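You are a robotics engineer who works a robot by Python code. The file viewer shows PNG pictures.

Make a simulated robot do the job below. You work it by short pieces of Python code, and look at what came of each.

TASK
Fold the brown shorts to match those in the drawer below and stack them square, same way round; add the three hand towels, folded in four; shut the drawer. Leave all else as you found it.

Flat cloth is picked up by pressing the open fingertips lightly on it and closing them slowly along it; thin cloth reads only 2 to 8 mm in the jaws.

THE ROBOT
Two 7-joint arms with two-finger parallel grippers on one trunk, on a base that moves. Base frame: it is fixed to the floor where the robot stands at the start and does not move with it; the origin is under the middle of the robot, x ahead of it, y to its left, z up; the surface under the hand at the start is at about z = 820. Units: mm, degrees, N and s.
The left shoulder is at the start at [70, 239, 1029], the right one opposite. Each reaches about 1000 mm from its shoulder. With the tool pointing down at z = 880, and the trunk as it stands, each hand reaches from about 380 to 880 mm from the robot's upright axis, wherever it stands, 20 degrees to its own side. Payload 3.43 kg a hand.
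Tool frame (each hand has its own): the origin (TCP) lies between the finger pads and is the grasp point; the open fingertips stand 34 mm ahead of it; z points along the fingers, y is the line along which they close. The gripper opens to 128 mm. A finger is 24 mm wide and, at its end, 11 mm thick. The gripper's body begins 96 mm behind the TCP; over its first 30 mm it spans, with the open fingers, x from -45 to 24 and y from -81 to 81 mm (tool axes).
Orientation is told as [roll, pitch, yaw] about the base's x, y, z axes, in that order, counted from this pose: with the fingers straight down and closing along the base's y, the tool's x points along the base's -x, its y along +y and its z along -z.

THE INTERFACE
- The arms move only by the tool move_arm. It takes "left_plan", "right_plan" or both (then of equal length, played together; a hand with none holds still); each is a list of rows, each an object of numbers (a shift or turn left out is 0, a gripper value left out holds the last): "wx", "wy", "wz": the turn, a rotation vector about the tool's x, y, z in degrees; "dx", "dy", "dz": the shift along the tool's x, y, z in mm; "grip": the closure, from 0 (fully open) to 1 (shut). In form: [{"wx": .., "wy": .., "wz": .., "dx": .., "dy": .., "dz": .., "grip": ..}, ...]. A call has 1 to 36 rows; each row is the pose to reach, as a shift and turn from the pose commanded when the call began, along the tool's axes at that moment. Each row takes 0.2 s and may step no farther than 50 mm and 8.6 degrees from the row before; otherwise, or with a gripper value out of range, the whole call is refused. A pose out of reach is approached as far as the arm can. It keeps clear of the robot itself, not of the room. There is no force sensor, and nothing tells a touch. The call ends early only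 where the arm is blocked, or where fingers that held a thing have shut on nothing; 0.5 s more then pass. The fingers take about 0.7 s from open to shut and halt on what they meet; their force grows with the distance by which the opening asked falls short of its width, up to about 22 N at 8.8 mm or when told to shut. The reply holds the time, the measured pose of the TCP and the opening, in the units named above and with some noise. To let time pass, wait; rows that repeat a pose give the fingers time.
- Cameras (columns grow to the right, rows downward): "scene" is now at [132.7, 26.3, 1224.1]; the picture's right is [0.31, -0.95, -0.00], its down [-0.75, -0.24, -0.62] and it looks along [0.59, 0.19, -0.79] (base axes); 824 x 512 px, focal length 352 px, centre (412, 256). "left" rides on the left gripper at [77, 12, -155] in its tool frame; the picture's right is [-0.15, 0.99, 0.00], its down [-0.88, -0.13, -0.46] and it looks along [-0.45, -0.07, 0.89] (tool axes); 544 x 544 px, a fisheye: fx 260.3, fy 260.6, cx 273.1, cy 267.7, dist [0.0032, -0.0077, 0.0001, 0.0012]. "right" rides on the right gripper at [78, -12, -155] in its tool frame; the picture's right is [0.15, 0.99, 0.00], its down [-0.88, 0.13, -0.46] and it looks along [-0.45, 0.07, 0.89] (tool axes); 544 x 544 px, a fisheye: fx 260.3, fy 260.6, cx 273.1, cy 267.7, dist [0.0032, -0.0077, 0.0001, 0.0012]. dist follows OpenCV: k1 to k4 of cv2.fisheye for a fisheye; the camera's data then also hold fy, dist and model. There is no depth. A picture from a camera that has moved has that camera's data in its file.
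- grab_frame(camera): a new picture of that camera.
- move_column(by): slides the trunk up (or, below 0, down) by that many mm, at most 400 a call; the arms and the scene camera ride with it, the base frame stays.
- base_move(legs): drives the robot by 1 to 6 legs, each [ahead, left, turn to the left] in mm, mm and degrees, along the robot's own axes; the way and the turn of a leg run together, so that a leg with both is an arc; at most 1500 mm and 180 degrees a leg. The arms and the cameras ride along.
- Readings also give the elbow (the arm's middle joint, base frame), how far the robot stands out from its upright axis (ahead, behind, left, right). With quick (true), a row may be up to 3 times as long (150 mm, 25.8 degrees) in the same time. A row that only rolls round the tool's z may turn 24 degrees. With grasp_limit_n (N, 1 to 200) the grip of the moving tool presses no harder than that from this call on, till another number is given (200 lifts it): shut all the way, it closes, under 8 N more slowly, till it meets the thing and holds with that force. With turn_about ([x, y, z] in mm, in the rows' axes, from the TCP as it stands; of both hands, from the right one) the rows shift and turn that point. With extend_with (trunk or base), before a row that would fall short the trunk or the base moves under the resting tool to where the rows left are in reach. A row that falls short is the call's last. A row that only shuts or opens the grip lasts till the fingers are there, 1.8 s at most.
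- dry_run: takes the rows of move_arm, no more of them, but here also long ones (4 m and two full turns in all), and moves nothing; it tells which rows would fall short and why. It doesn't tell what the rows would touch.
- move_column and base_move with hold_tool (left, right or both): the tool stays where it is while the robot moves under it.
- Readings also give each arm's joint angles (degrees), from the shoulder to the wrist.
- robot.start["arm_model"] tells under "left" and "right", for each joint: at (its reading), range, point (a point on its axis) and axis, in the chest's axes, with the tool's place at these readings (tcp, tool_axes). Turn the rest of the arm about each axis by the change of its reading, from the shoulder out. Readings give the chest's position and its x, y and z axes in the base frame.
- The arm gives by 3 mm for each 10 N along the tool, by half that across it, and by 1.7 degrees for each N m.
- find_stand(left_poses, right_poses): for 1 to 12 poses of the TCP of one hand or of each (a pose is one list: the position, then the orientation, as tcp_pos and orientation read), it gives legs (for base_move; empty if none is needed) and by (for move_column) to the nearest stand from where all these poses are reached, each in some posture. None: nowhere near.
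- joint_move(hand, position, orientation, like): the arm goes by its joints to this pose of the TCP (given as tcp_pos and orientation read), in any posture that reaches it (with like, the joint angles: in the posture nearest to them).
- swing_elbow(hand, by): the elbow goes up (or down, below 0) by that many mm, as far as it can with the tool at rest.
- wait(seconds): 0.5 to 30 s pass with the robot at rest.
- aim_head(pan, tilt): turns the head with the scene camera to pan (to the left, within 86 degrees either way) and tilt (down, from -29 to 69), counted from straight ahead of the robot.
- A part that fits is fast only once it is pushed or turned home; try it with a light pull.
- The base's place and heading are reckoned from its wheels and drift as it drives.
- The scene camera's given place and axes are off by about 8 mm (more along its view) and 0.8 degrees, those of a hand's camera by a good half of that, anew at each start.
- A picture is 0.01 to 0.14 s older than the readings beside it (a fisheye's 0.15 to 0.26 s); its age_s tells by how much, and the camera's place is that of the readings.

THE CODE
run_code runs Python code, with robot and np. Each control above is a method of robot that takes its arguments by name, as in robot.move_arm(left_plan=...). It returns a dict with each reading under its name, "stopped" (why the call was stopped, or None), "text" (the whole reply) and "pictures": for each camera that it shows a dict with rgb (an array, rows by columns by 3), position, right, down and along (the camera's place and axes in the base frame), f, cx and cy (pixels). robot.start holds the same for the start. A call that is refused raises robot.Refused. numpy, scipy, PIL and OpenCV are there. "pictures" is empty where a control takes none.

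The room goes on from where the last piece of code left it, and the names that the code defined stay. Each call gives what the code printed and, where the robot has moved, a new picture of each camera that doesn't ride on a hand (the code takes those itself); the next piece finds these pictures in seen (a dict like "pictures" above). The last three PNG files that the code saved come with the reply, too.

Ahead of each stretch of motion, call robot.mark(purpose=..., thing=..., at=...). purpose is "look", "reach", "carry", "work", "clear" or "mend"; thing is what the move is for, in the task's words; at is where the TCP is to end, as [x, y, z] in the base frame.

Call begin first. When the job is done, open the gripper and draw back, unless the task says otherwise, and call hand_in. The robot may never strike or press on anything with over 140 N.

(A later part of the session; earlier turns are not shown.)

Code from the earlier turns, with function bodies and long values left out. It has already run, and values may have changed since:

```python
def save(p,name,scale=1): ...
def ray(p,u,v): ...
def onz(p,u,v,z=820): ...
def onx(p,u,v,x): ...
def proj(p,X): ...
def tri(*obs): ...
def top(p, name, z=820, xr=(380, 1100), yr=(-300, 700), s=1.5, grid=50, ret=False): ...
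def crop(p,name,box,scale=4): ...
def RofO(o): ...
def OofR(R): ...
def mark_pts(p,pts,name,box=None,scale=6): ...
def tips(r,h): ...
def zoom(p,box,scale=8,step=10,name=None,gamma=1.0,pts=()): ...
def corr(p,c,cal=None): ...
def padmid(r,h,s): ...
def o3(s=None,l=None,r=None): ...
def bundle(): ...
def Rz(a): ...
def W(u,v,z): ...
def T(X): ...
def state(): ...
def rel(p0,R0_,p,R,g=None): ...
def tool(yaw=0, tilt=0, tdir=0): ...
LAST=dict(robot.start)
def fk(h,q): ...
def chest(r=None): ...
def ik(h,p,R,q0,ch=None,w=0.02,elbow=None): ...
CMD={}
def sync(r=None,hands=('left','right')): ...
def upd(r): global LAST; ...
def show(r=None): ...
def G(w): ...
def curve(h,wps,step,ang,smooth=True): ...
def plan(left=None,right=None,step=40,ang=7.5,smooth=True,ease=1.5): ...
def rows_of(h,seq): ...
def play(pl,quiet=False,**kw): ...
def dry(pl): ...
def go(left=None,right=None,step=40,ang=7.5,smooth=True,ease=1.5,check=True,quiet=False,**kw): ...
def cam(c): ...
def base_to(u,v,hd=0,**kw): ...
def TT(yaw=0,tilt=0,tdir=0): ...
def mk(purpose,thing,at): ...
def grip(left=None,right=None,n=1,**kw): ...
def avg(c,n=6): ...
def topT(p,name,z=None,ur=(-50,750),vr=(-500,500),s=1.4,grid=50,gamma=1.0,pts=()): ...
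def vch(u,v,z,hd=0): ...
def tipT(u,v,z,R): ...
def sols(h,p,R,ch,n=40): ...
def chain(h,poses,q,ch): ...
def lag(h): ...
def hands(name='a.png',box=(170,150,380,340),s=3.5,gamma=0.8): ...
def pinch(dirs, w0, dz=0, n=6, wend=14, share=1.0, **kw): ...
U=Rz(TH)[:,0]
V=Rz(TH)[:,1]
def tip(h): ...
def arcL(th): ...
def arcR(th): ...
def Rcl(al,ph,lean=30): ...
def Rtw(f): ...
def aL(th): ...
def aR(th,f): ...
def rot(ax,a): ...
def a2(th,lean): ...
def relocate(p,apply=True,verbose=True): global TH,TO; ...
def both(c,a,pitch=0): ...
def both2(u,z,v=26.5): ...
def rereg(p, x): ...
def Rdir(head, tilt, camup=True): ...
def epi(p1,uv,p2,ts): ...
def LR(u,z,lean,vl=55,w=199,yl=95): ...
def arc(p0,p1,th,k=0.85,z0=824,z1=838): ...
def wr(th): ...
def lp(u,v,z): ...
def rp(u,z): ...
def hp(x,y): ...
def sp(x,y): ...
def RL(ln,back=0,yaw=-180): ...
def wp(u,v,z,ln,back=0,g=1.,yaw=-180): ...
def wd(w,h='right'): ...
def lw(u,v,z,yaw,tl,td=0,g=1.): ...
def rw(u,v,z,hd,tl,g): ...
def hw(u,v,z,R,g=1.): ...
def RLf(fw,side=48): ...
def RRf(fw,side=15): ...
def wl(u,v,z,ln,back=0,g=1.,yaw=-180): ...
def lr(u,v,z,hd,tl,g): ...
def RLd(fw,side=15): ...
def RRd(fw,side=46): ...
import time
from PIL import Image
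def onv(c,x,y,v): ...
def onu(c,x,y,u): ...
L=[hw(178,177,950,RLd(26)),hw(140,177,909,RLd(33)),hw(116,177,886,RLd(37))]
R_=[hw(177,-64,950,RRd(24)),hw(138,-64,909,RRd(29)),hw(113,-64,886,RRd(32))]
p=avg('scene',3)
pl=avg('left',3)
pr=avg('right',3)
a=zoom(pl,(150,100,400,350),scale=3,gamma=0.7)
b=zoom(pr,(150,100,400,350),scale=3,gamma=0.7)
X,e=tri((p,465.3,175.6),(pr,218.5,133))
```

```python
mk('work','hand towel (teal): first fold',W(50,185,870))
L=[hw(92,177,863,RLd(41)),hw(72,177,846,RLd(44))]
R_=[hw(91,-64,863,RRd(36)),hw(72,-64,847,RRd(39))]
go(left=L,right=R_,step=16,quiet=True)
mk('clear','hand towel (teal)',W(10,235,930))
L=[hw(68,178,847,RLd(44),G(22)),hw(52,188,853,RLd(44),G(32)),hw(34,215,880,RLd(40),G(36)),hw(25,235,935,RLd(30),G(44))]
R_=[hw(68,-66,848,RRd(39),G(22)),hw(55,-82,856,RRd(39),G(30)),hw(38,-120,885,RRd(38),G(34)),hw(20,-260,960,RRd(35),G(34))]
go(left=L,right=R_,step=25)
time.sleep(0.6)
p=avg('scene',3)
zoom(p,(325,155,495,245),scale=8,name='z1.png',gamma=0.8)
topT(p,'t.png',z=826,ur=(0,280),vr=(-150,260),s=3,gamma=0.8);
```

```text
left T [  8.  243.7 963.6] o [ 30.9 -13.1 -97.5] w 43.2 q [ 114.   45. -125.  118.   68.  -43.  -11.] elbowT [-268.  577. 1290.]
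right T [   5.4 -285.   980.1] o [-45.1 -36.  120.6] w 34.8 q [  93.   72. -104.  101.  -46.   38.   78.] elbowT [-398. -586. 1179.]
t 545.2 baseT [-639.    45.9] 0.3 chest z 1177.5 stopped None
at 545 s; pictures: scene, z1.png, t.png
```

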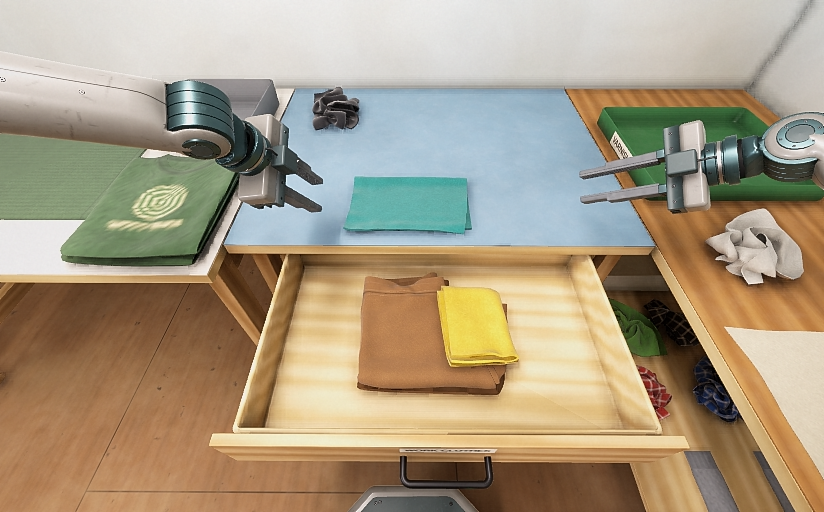

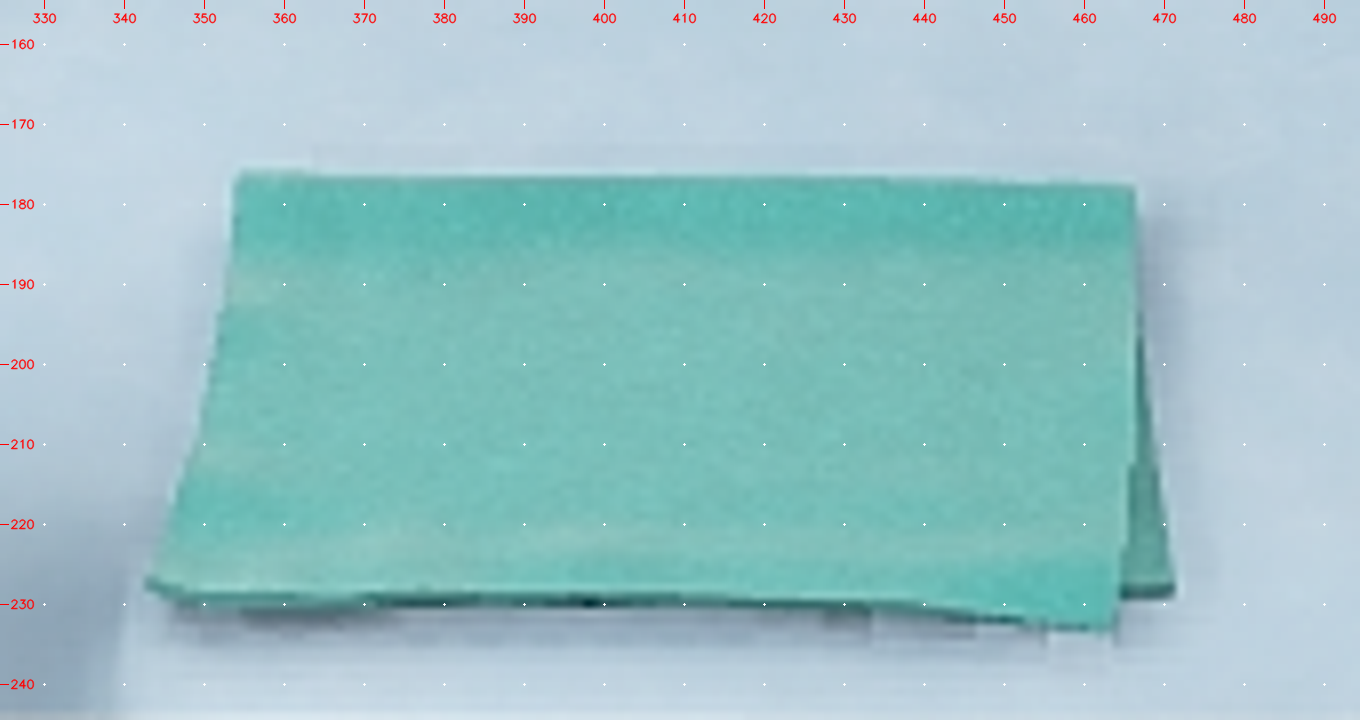

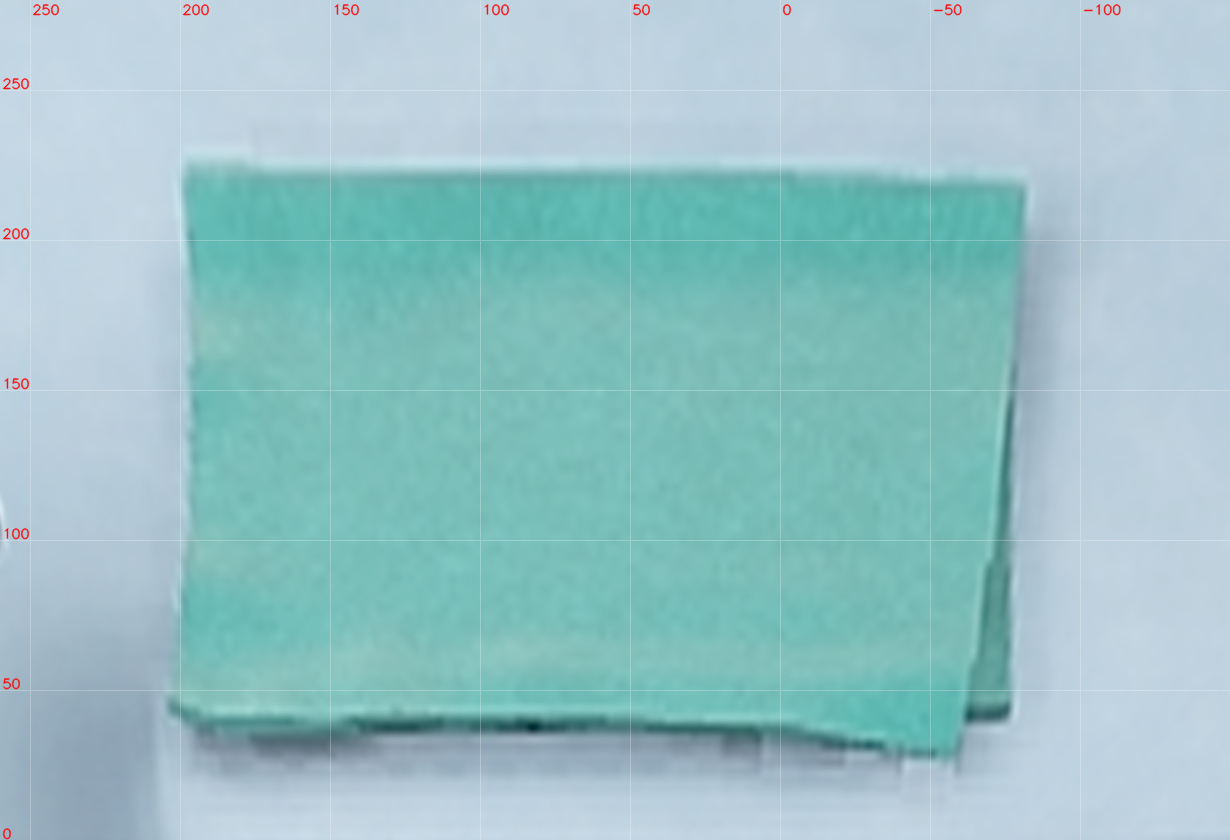

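```python
mk('reach','hand towel (teal)',W(87,218,964))
base_to(-560,20,0)
p=avg('scene',3);relocate(p)
topT(p,'t.png',z=826,ur=(0,280),vr=(-150,260),s=3,gamma=0.8)
topT(p,'t2.png',z=715,ur=(-340,40),vr=(-250,260),s=2.4,gamma=0.8);
```

```text
left T [ 86.8 215.2 964. ] o [ 30.9 -13.1 -97.7] w 43.2 q [ 114.   45. -125.  118.   68.  -43.  -11.] elbowT [-188.  550. 1290.]
right T [  82.1 -313.1  979.5] o [-45.1 -36.  120.3] w 34.8 q [  93.   72. -104.  101.  -46.   38.   78.] elbowT [-323. -613. 1179.]
t 547.2 baseT [-558.5   25.5] -0.0 chest z 1177.5 stopped None
table shift [ 0.1 -0.5  0.   0.  -0.9] {'f': 43, 'l': 16, 'r': 30, 'b': 40} med 0.41
at 547 s; pictures: scene, t.png, t2.png
```

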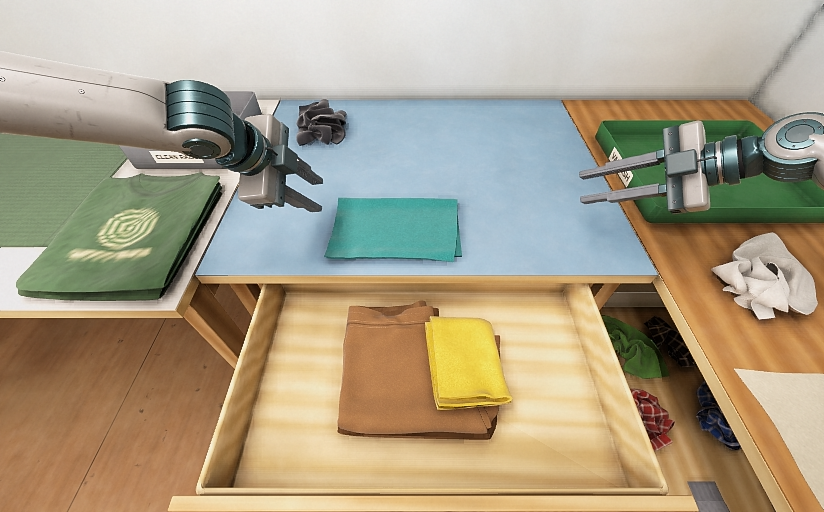

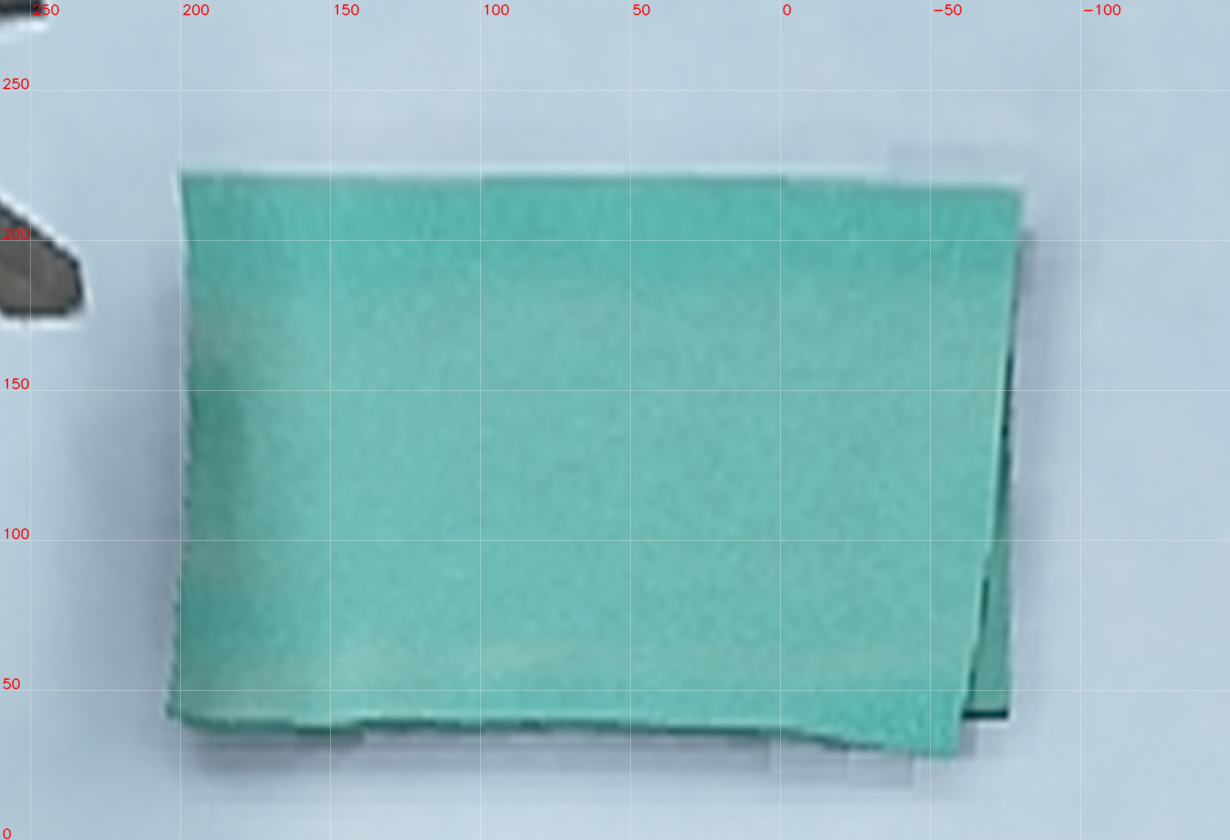

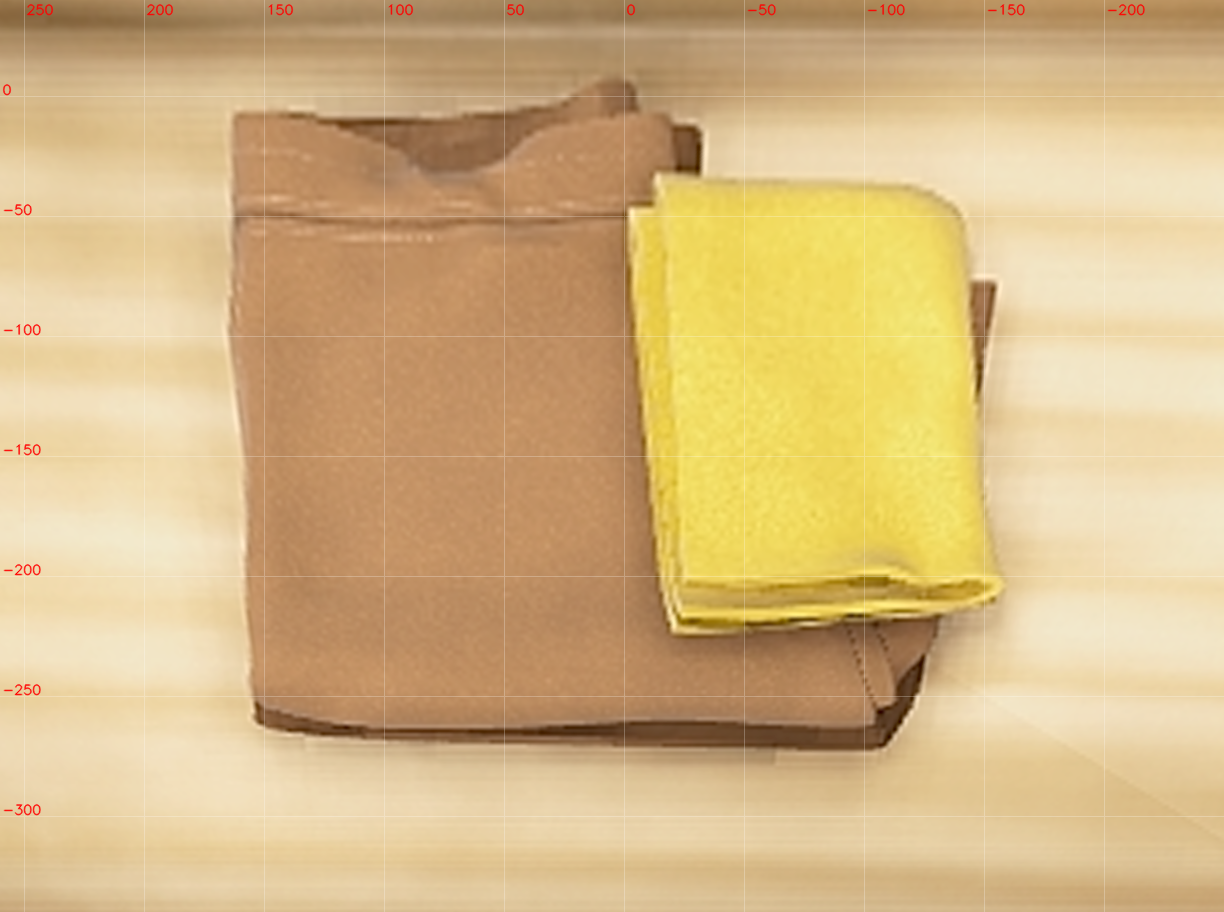

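```python
import linecache,re
ks=sorted([k for k in linecache.cache if re.fullmatch(r'code\d+',k)],key=lambda k:int(k[4:]))
print(len(ks),ks[:2],ks[-2:])
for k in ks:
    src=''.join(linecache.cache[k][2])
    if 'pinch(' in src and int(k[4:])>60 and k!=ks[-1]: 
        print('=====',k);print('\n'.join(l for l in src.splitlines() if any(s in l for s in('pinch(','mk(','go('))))
```

```text
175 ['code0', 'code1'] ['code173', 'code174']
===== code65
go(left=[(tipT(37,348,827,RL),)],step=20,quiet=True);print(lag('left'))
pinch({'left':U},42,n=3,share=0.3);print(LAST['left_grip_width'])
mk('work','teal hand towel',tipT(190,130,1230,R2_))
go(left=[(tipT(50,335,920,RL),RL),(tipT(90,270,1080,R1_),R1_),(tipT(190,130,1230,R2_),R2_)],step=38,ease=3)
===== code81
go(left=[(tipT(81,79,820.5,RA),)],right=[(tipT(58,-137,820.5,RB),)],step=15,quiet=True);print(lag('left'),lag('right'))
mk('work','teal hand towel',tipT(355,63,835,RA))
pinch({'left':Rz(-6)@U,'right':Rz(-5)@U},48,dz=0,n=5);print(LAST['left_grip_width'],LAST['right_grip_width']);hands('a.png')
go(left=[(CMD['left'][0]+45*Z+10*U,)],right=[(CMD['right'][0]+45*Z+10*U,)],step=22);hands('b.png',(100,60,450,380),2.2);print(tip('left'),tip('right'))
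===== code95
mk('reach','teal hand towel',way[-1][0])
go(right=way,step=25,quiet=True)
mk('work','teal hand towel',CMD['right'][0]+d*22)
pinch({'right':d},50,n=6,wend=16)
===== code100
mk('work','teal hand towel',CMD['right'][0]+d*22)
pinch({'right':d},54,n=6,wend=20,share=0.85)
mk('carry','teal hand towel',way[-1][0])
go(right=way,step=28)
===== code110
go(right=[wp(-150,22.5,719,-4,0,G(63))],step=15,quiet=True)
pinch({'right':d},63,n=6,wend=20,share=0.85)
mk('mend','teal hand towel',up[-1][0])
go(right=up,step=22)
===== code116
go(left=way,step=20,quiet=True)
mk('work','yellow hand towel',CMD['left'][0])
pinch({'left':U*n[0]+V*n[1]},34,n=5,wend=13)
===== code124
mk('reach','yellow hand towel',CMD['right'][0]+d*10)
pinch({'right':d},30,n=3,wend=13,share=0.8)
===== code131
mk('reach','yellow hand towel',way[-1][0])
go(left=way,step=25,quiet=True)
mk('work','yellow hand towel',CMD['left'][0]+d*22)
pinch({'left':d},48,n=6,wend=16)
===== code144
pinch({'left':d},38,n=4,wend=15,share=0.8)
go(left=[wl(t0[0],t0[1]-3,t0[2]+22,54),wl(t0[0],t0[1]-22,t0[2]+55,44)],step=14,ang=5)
at 547 s; pictures: none, as the robot has not moved
```

```python
Rg=rot(U,6)@TT(-181,2,0)
way=[lw(118,110,925,-125,14,0,G(46)),hw(129,-10,895,rot(U,3)@TT(-165,5,0),G(48)),hw(131,-61,858,Rg,G(48))]
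print([wd(w,'left') for w in way])
mk('reach','hand towel (teal)',tipT(131,-58,822,Rg))
go(left=way,step=38,ang=7.5)
pl_=avg('left',3)
zoom(pl_,(100,100,450,400),3,10,'a.png',gamma=0.8)
topT(pl_,'t.png',z=825,ur=(10,260),vr=(-160,40),s=3.5,grid=20,gamma=0.8);
```

```text
[563, 662, 709]
left T [129.5 -65.1 891.7] o [  -6.     1.8 -181.3] w 46.0 q [  97.   -7. -114.   58.  105.  -77. -119.] elbowT [ -68.  183. 1217.]
right T [  81.5 -312.6  979.9] o [-45.1 -36.  120.4] w 34.8 q [  93.   72. -104.  101.  -46.   38.   78.] elbowT [-323. -612. 1180.]
t 550.9 baseT [-558.6   26.3] -0.0 chest z 1177.5 stopped None
at 551 s; pictures: scene, a.png, t.png
```

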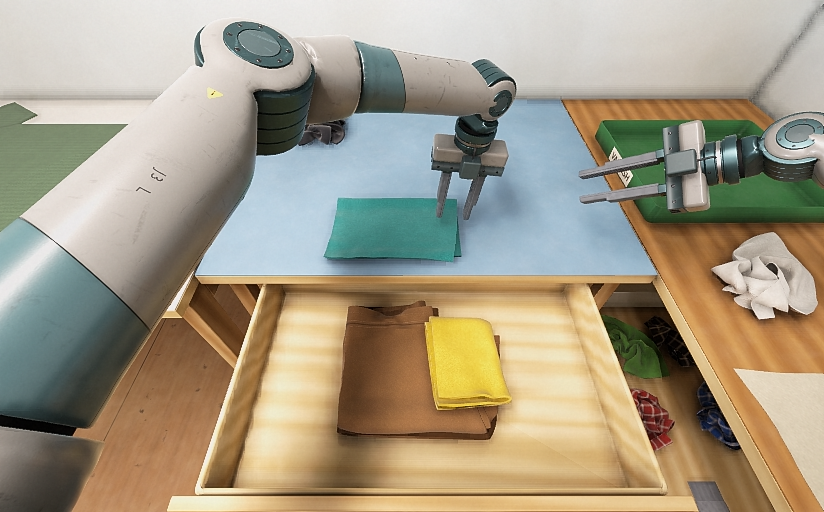

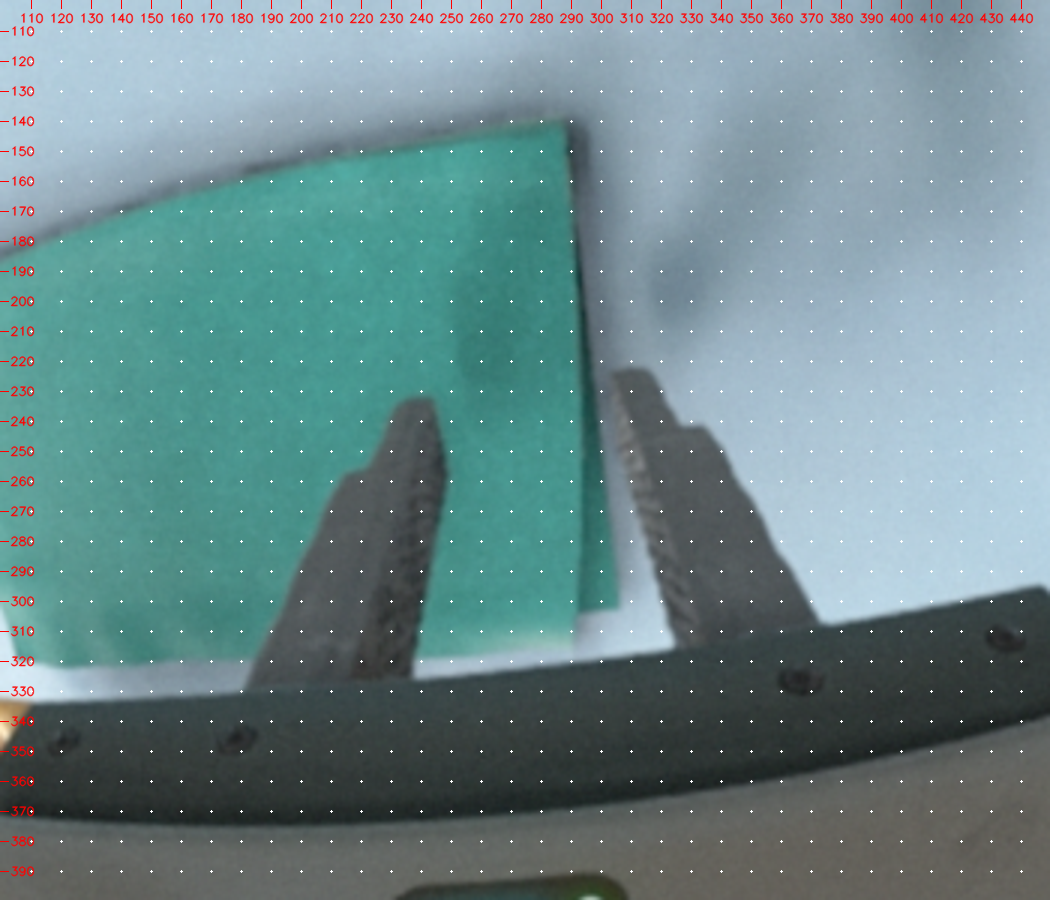

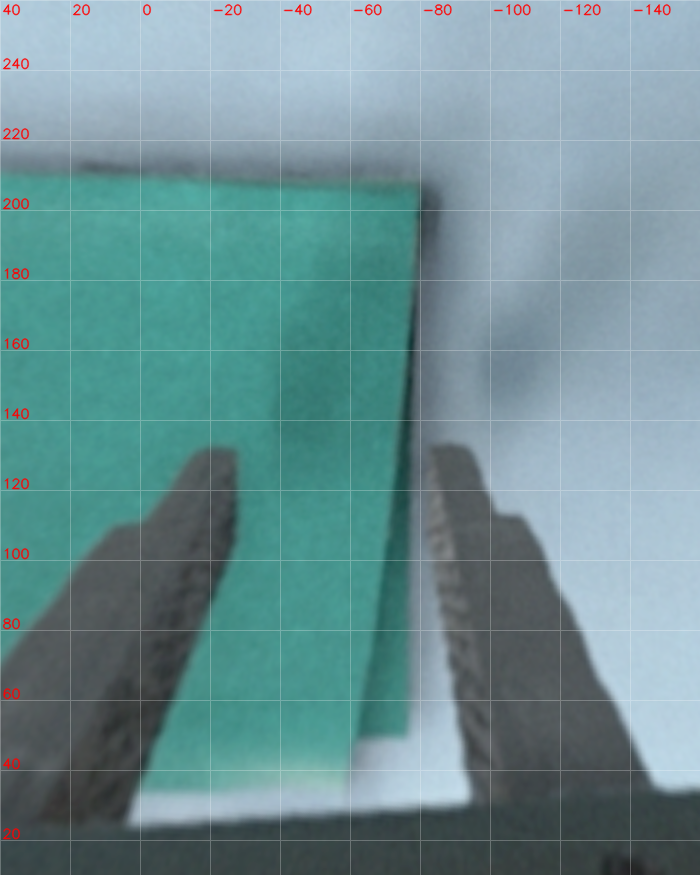

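```python
P=(127,-57.5,822.2)
go(left=[hw(*P,Rg,G(48))],step=18,quiet=True);print(lag('left'))
p0=avg('left',2)
d=Rg[:,1]*(1 if Rg[:,1]@V>0 else -1)
mk('work','hand towel (teal)',CMD['left'][0]+d*22)
pinch({'left':d},48,n=6,wend=16)
print(lag('left'),LAST['left_grip_width'])
p1=avg('left',3)
Image.fromarray(np.hstack([zoom(p0,(130,110,400,340),2.8,0,gamma=0.7),zoom(p1,(130,110,400,340),2.8,0,gamma=0.7)])).save('a.png')
ps=avg('scene',3);zoom(ps,(315,175,495,280),7,10,'b.png',gamma=0.8);
```

```text
[-0.1 -1.1  1.5]
[-0.3 -0.6  1. ] 12.7
at 554 s; pictures: scene, a.png, b.png
```

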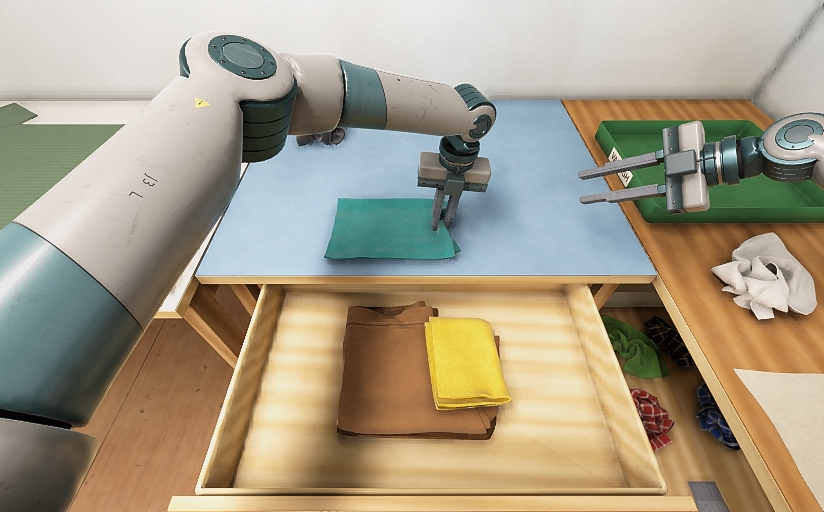

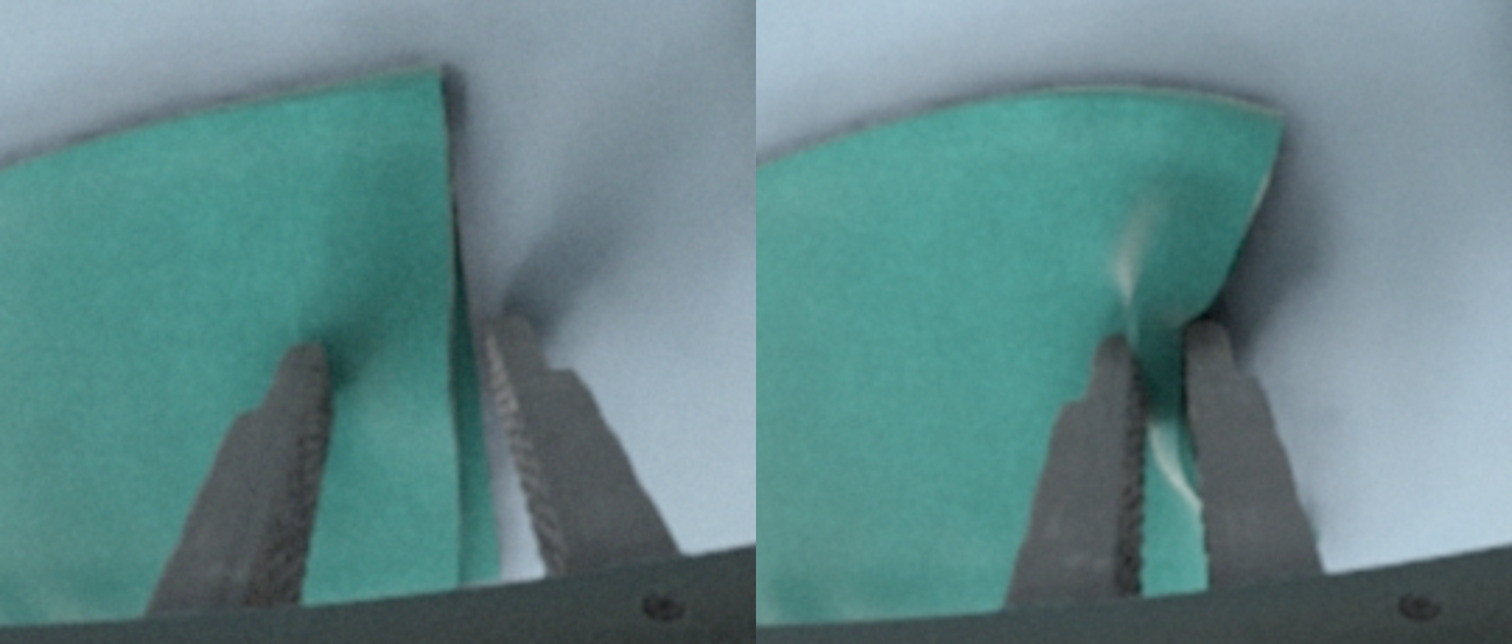

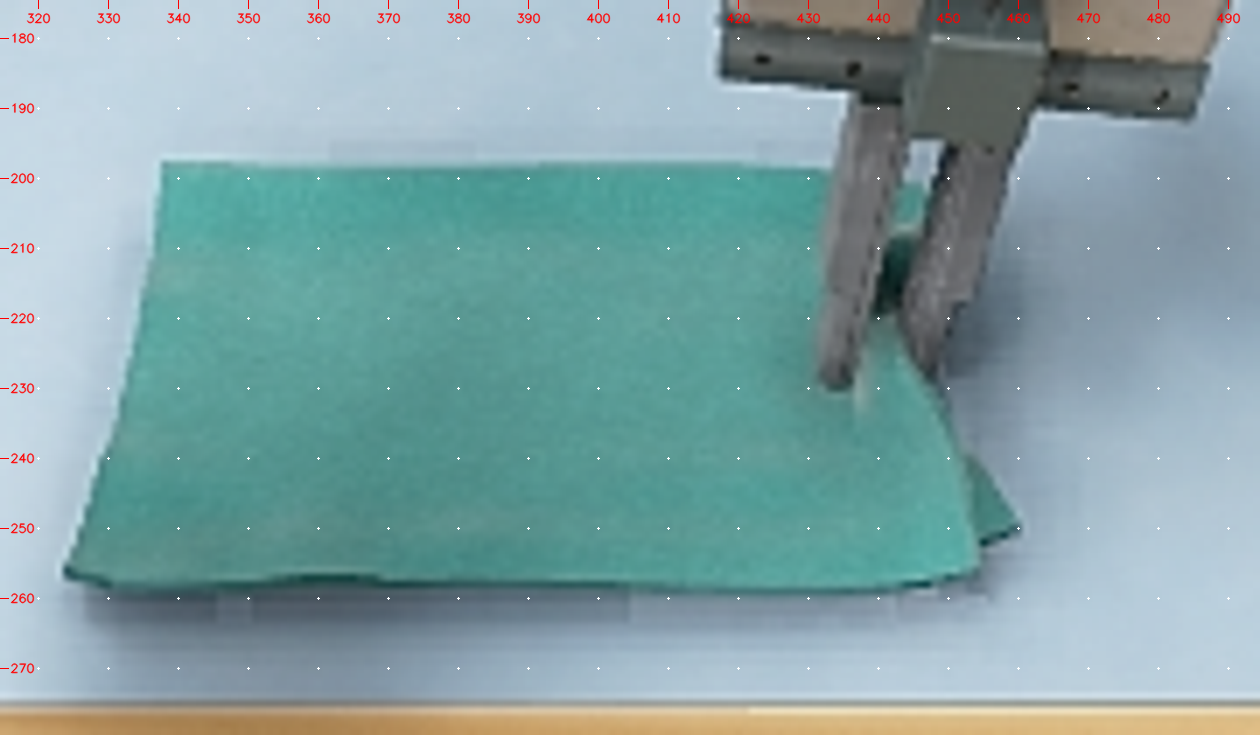

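```python
t0=T(CMD['left'][0]+CMD['left'][1][:,2]*34);print(t0)
way=[wp(127,t0[1]+12,875,4,yaw=-181),wp(127,45,965,0),wp(120,125,1050,0),wp(70,160,1098,0),wp(-60,165,1095,0),wp(-152,165,1040,0),wp(-156,165,1000,0)]
print([wd(w,'left') for w in way])
mk('carry','hand towel (teal)',tipT(-156,115,745,RL(-42)))
go(left=way,step=28,ang=6,ease=2.5)
time.sleep(2)
ps=avg('scene',2);pl_=avg('left',2);pr_=avg('right',2)
zoom(ps,(230,130,530,460),3,10,'b.png',gamma=0.8)
Image.fromarray(np.hstack([zoom(pl_,(0,0,544,544),1.5,0,gamma=0.7),zoom(pr_,(0,0,544,544),1.5,0,gamma=0.7)])).save('a.png')
```

```text
[127.4 -36.1 824.5]
[691, 655, 636, 593, 470, 368, 355]
left T [-155.7  165.  1034. ] o [   0.1    0.1 -180.1] w 12.7 q [ 122.   36. -109.  136.  109.  -72.  -87.] elbowT [-175.  492. 1363.]
right T [  81.4 -312.9  979.7] o [-45.1 -36.  120.4] w 34.8 q [  93.   72. -104.  101.  -46.   38.   78.] elbowT [-323. -612. 1179.]
t 560.8 baseT [-558.6   26.3] -0.0 chest z 1177.3 stopped None
at 561 s; pictures: scene, b.png, a.png
```

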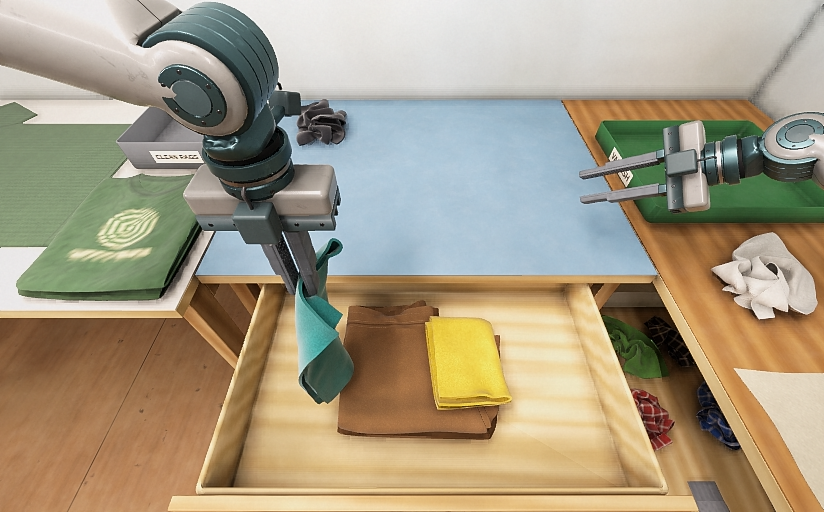

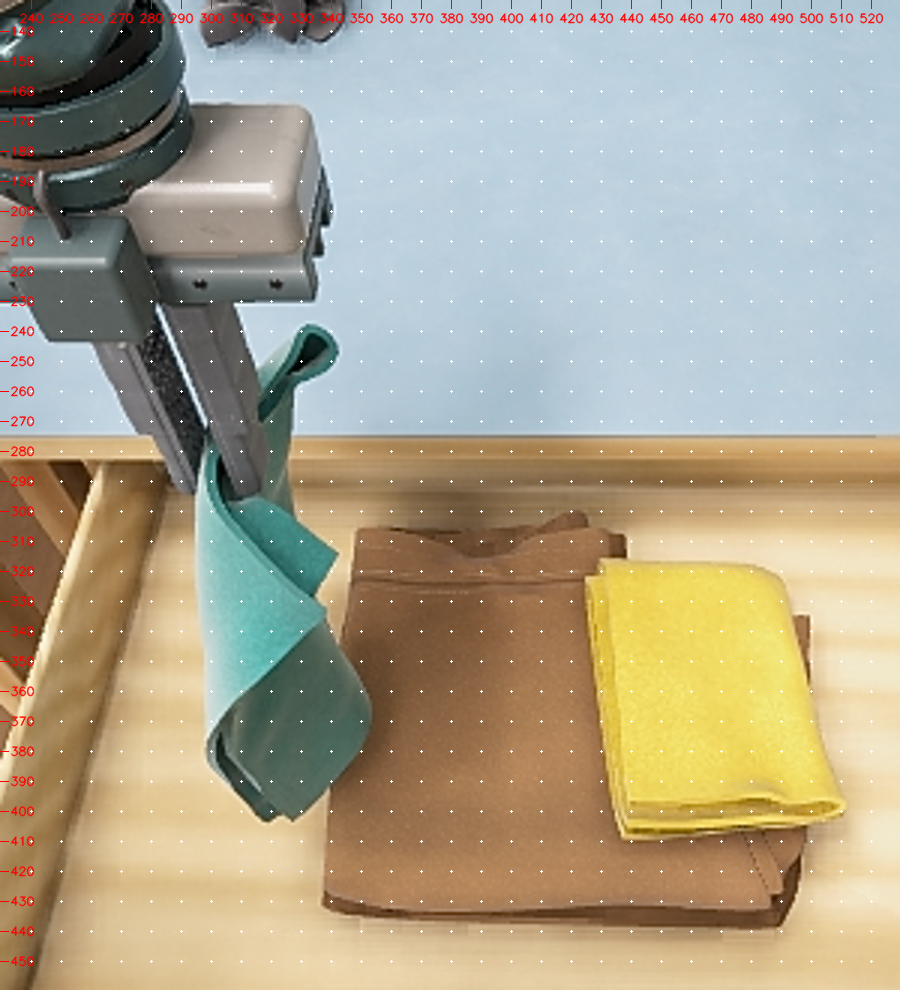

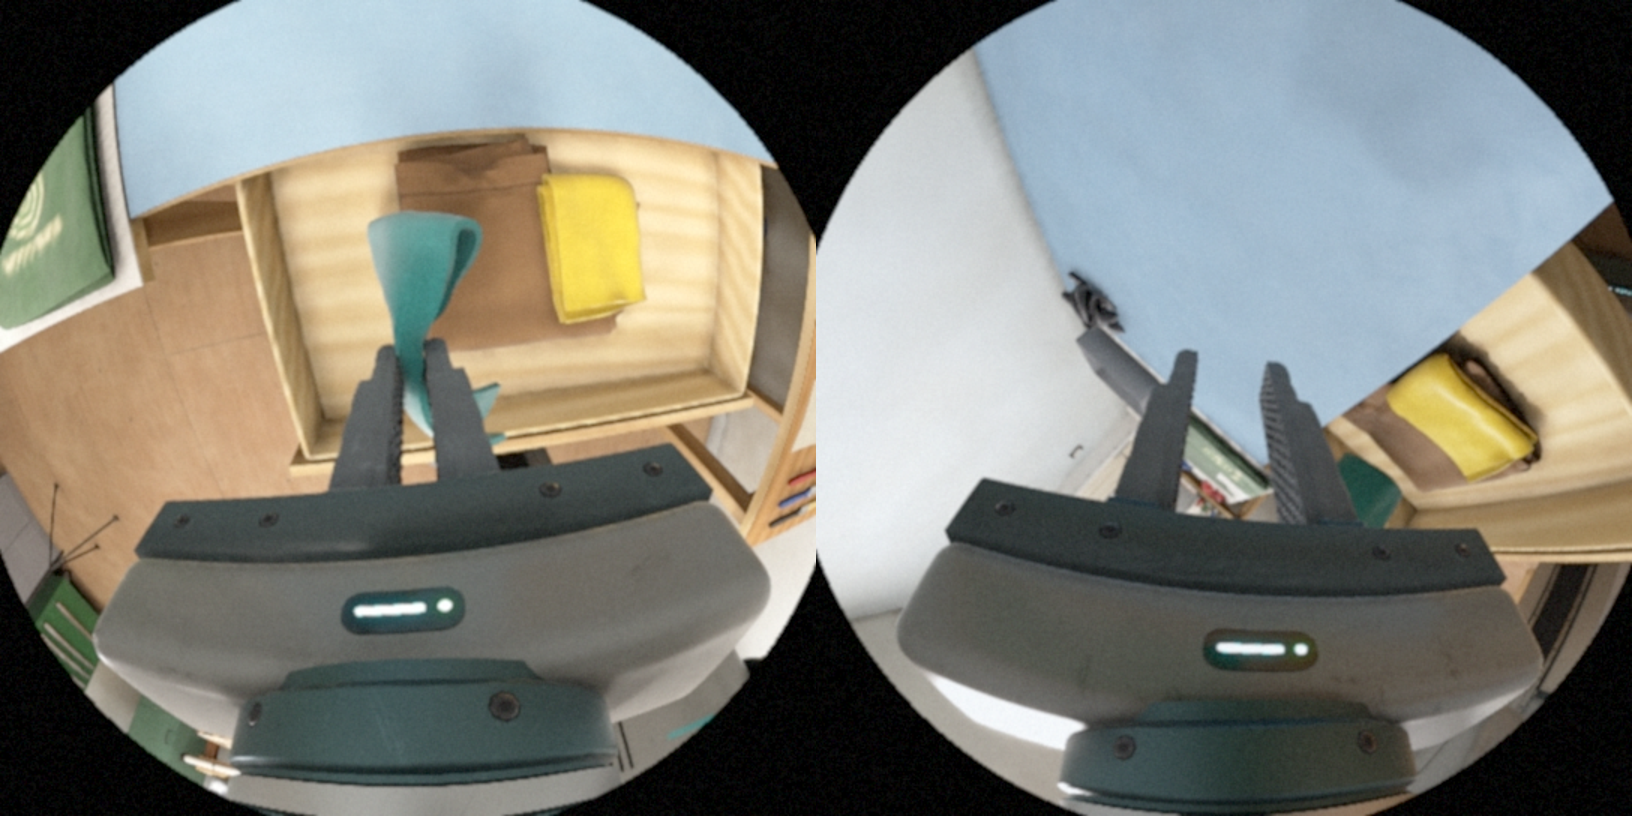

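```python
ps=avg('scene',4);pl_=avg('left',4);pr_=avg('right',4)
a=zoom(ps,(280,225,380,415),5,10,gamma=0.7);b=zoom(pl_,(225,120,360,310),5,10,gamma=0.7);c=zoom(pr_,(330,285,410,365),5,10,gamma=0.6)
c=np.vstack([c,np.zeros((950-c.shape[0],c.shape[1],3),np.uint8)])
Image.fromarray(np.hstack([a,b,c])).save('a.png')
tp=T(CMD['left'][0]+CMD['left'][1][:,2]*34)
for q in [(320,403),(327,402),(353,370)]: print(q,[T(onz(ps,*q,z)).round() for z in (750,765,780,800)])
for q in [(246,150),(290,142),(320,152)]: print(q,[T(onz(pl_,*q,z)).round() for z in (750,765,780,800)])
```

```text
(320, 403) [array([-224.,  182.,  750.]), array([-229.,  179.,  765.]), array([-233.,  175.,  780.]), array([-239.,  170.,  800.])]
(327, 402) [array([-222.,  171.,  750.]), array([-227.,  167.,  765.]), array([-232.,  163.,  780.]), array([-238.,  159.,  800.])]
(353, 370) [array([-166.,  132.,  750.]), array([-172.,  129.,  765.]), array([-178.,  127.,  780.]), array([-186.,  123.,  800.])]
(246, 150) [array([-83., 203., 750.]), array([-83., 201., 765.]), array([-83., 199., 780.]), array([-83., 197., 800.])]
(290, 142) [array([-81., 129., 750.]), array([-81., 130., 765.]), array([-81., 131., 780.]), array([-81., 132., 800.])]
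(320, 152) [array([-103.,   82.,  750.]), array([-102.,   85.,  765.]), array([-102.,   87.,  780.]), array([-101.,   90.,  800.])]
at 561 s; pictures: a.png
```

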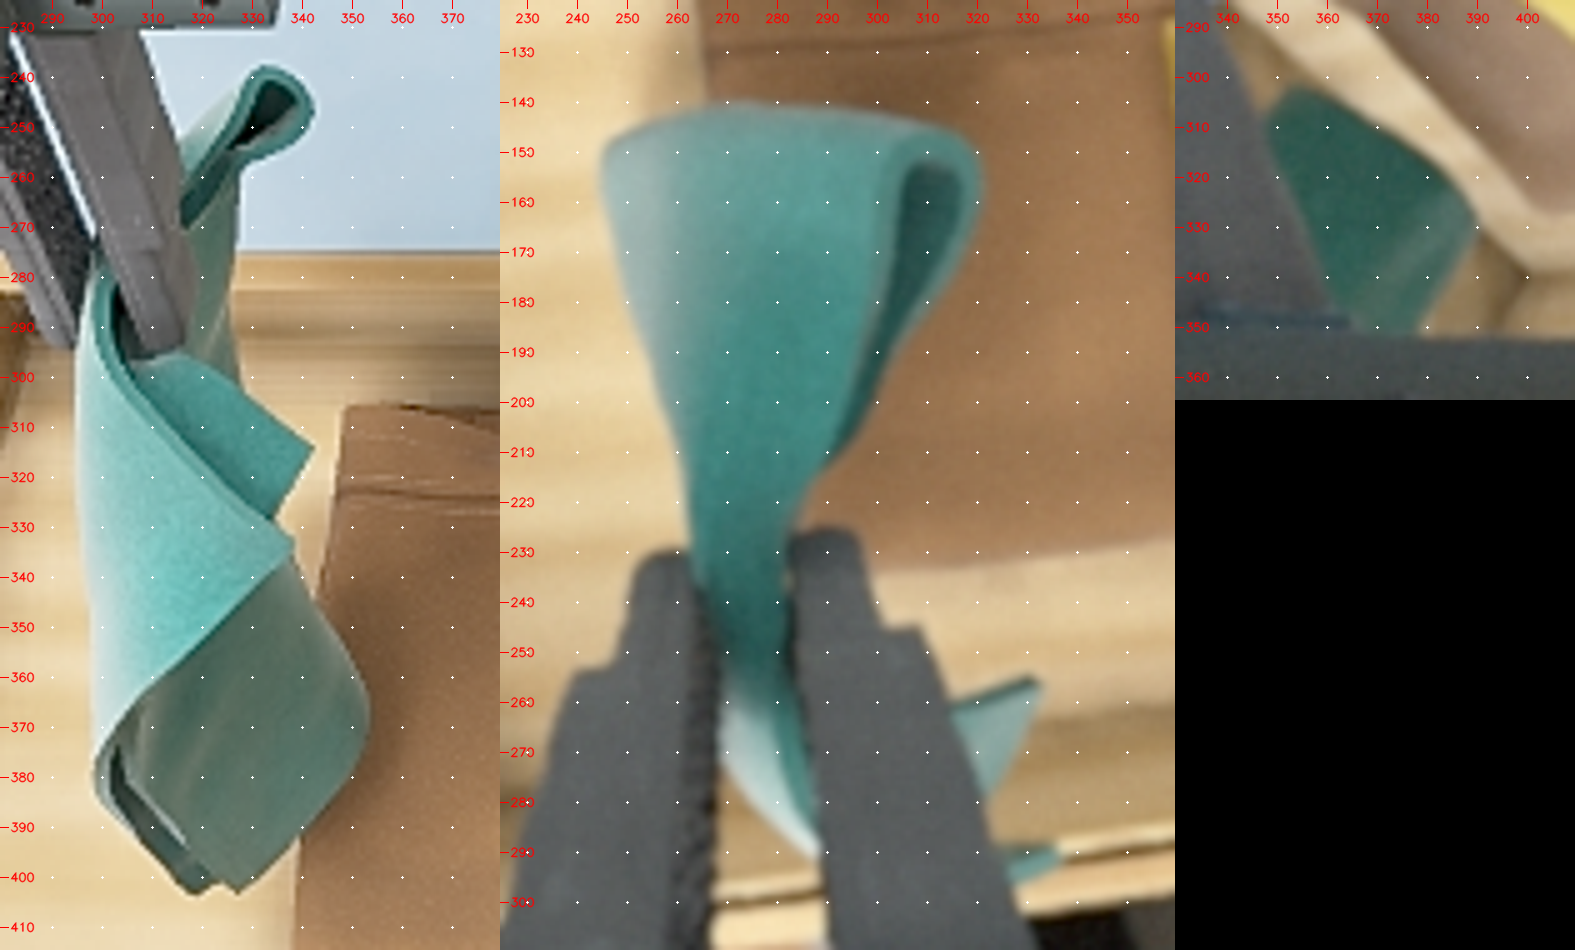

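```python
way=[wl(-155,186,982,-3),wl(-155,178,957,-4),wl(-155,143,930,-4),wl(-155,97,895,-2),wl(-155,52,860,2),wl(-155,18,838,6)]
print([wd(w,'left') for w in way])
mk('carry','hand towel (teal)',way[-1][0])
go(left=way,step=16,ang=5,ease=2)
time.sleep(0.5)
ps=avg('scene',3);pl_=avg('left',3);pr_=avg('right',3)
zoom(ps,(300,270,530,460),4.5,10,'b.png',gamma=0.8)
Image.fromarray(np.hstack([zoom(pl_,(70,60,470,400),2,0,gamma=0.7),zoom(pr_,(330,200,500,370),4,0,gamma=0.7)])).save('a.png')
```

```text
[351, 351, 362, 379, 397, 410]
left T [-154.3   22.1  871.7] o [   5.8   -0.1 -180.2] w 12.7 q [ 102.   14. -115.  128.   82.  -60.  -67.] elbowT [ -72.  343. 1249.]
right T [  81.5 -312.9  979.7] o [-45.1 -36.  120.4] w 34.8 q [  93.   72. -104.  101.  -46.   38.   78.] elbowT [-323. -612. 1179.]
t 565.0 baseT [-558.6   26.3] -0.0 chest z 1177.1 stopped None
at 565 s; pictures: scene, b.png, a.png
```

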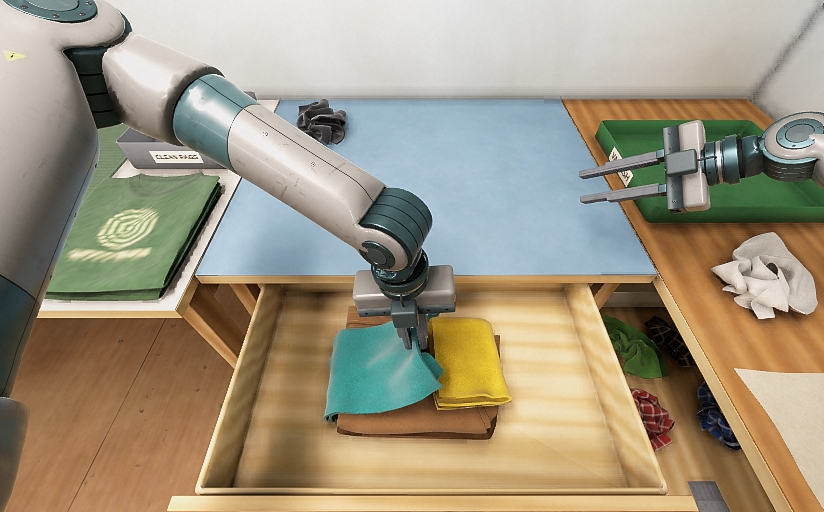

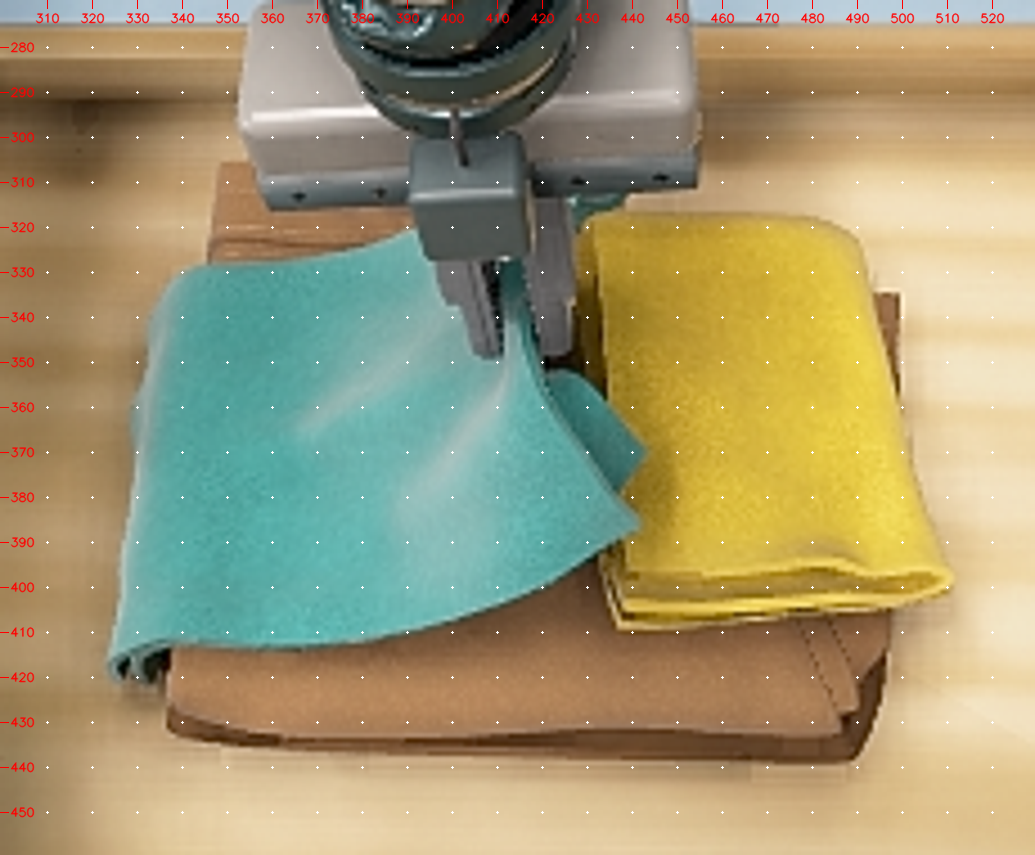

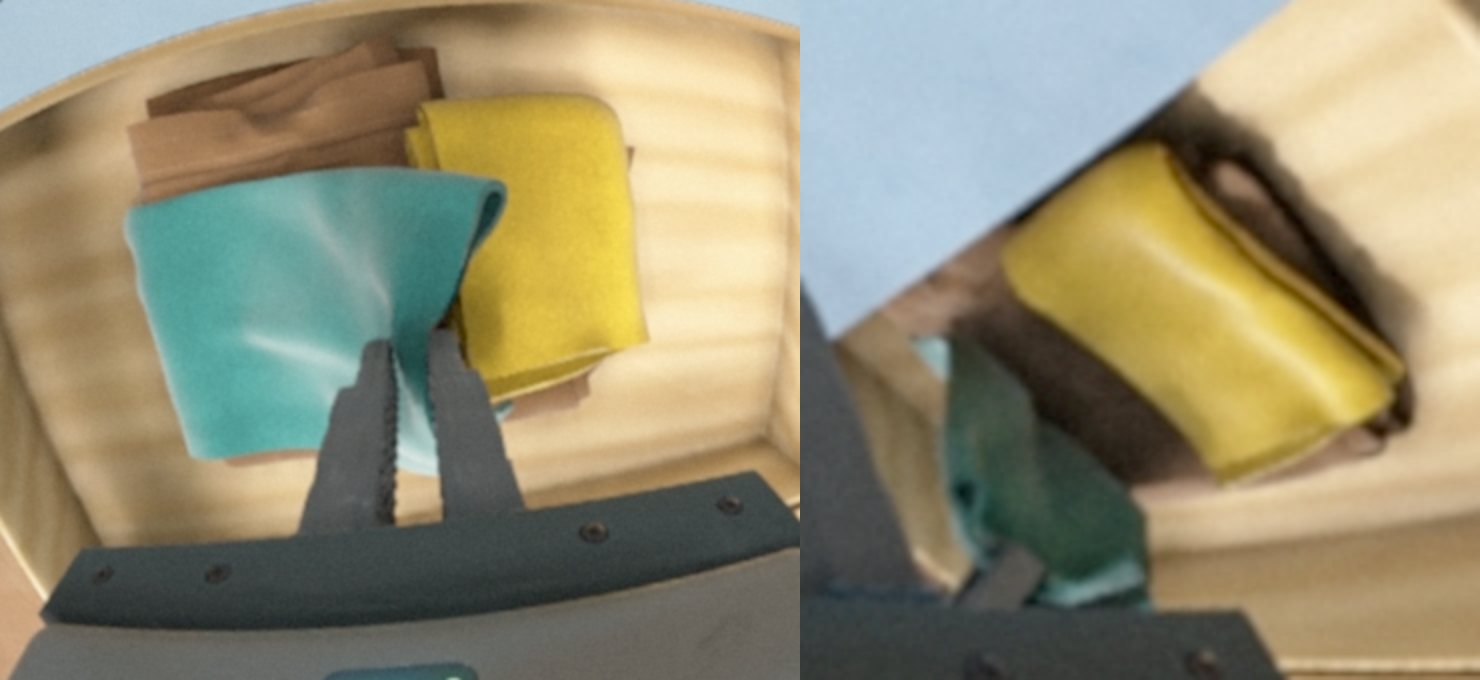

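```python
print([T(onz(ps,*q,712)).round() for q in [(324,420),(338,331),(337,430)]])
way=[wl(-155,2,858,6),wl(-155,-24,878,6)]
mk('carry','hand towel (teal)',way[-1][0])
go(left=way,step=12,ang=5,ease=2)
time.sleep(0.5)
ps=avg('scene',3);pl_=avg('left',3);pr_=avg('right',3)
zoom(ps,(300,270,530,460),4.5,10,'b.png',gamma=0.8)
Image.fromarray(np.hstack([zoom(pl_,(70,60,470,400),2,0,gamma=0.7),zoom(pr_,(330,200,500,370),4,0,gamma=0.7)])).save('a.png')
```

```text
[array([-241.,  180.,  712.]), array([-67., 178., 712.]), array([-257.,  154.,  712.])]
left T [-154.2  -20.6  912.1] o [   5.8   -0.1 -180.2] w 12.7 q [ 105.   10. -110.  125.   90.  -62.  -67.] elbowT [ -72.  307. 1275.]
right T [  81.5 -313.   979.6] o [-45.1 -36.  120.4] w 34.8 q [  93.   72. -104.  101.  -46.   38.   78.] elbowT [-323. -612. 1179.]
t 566.7 baseT [-558.6   26.3] -0.0 chest z 1177.1 stopped None
at 568 s; pictures: scene, b.png, a.png
```

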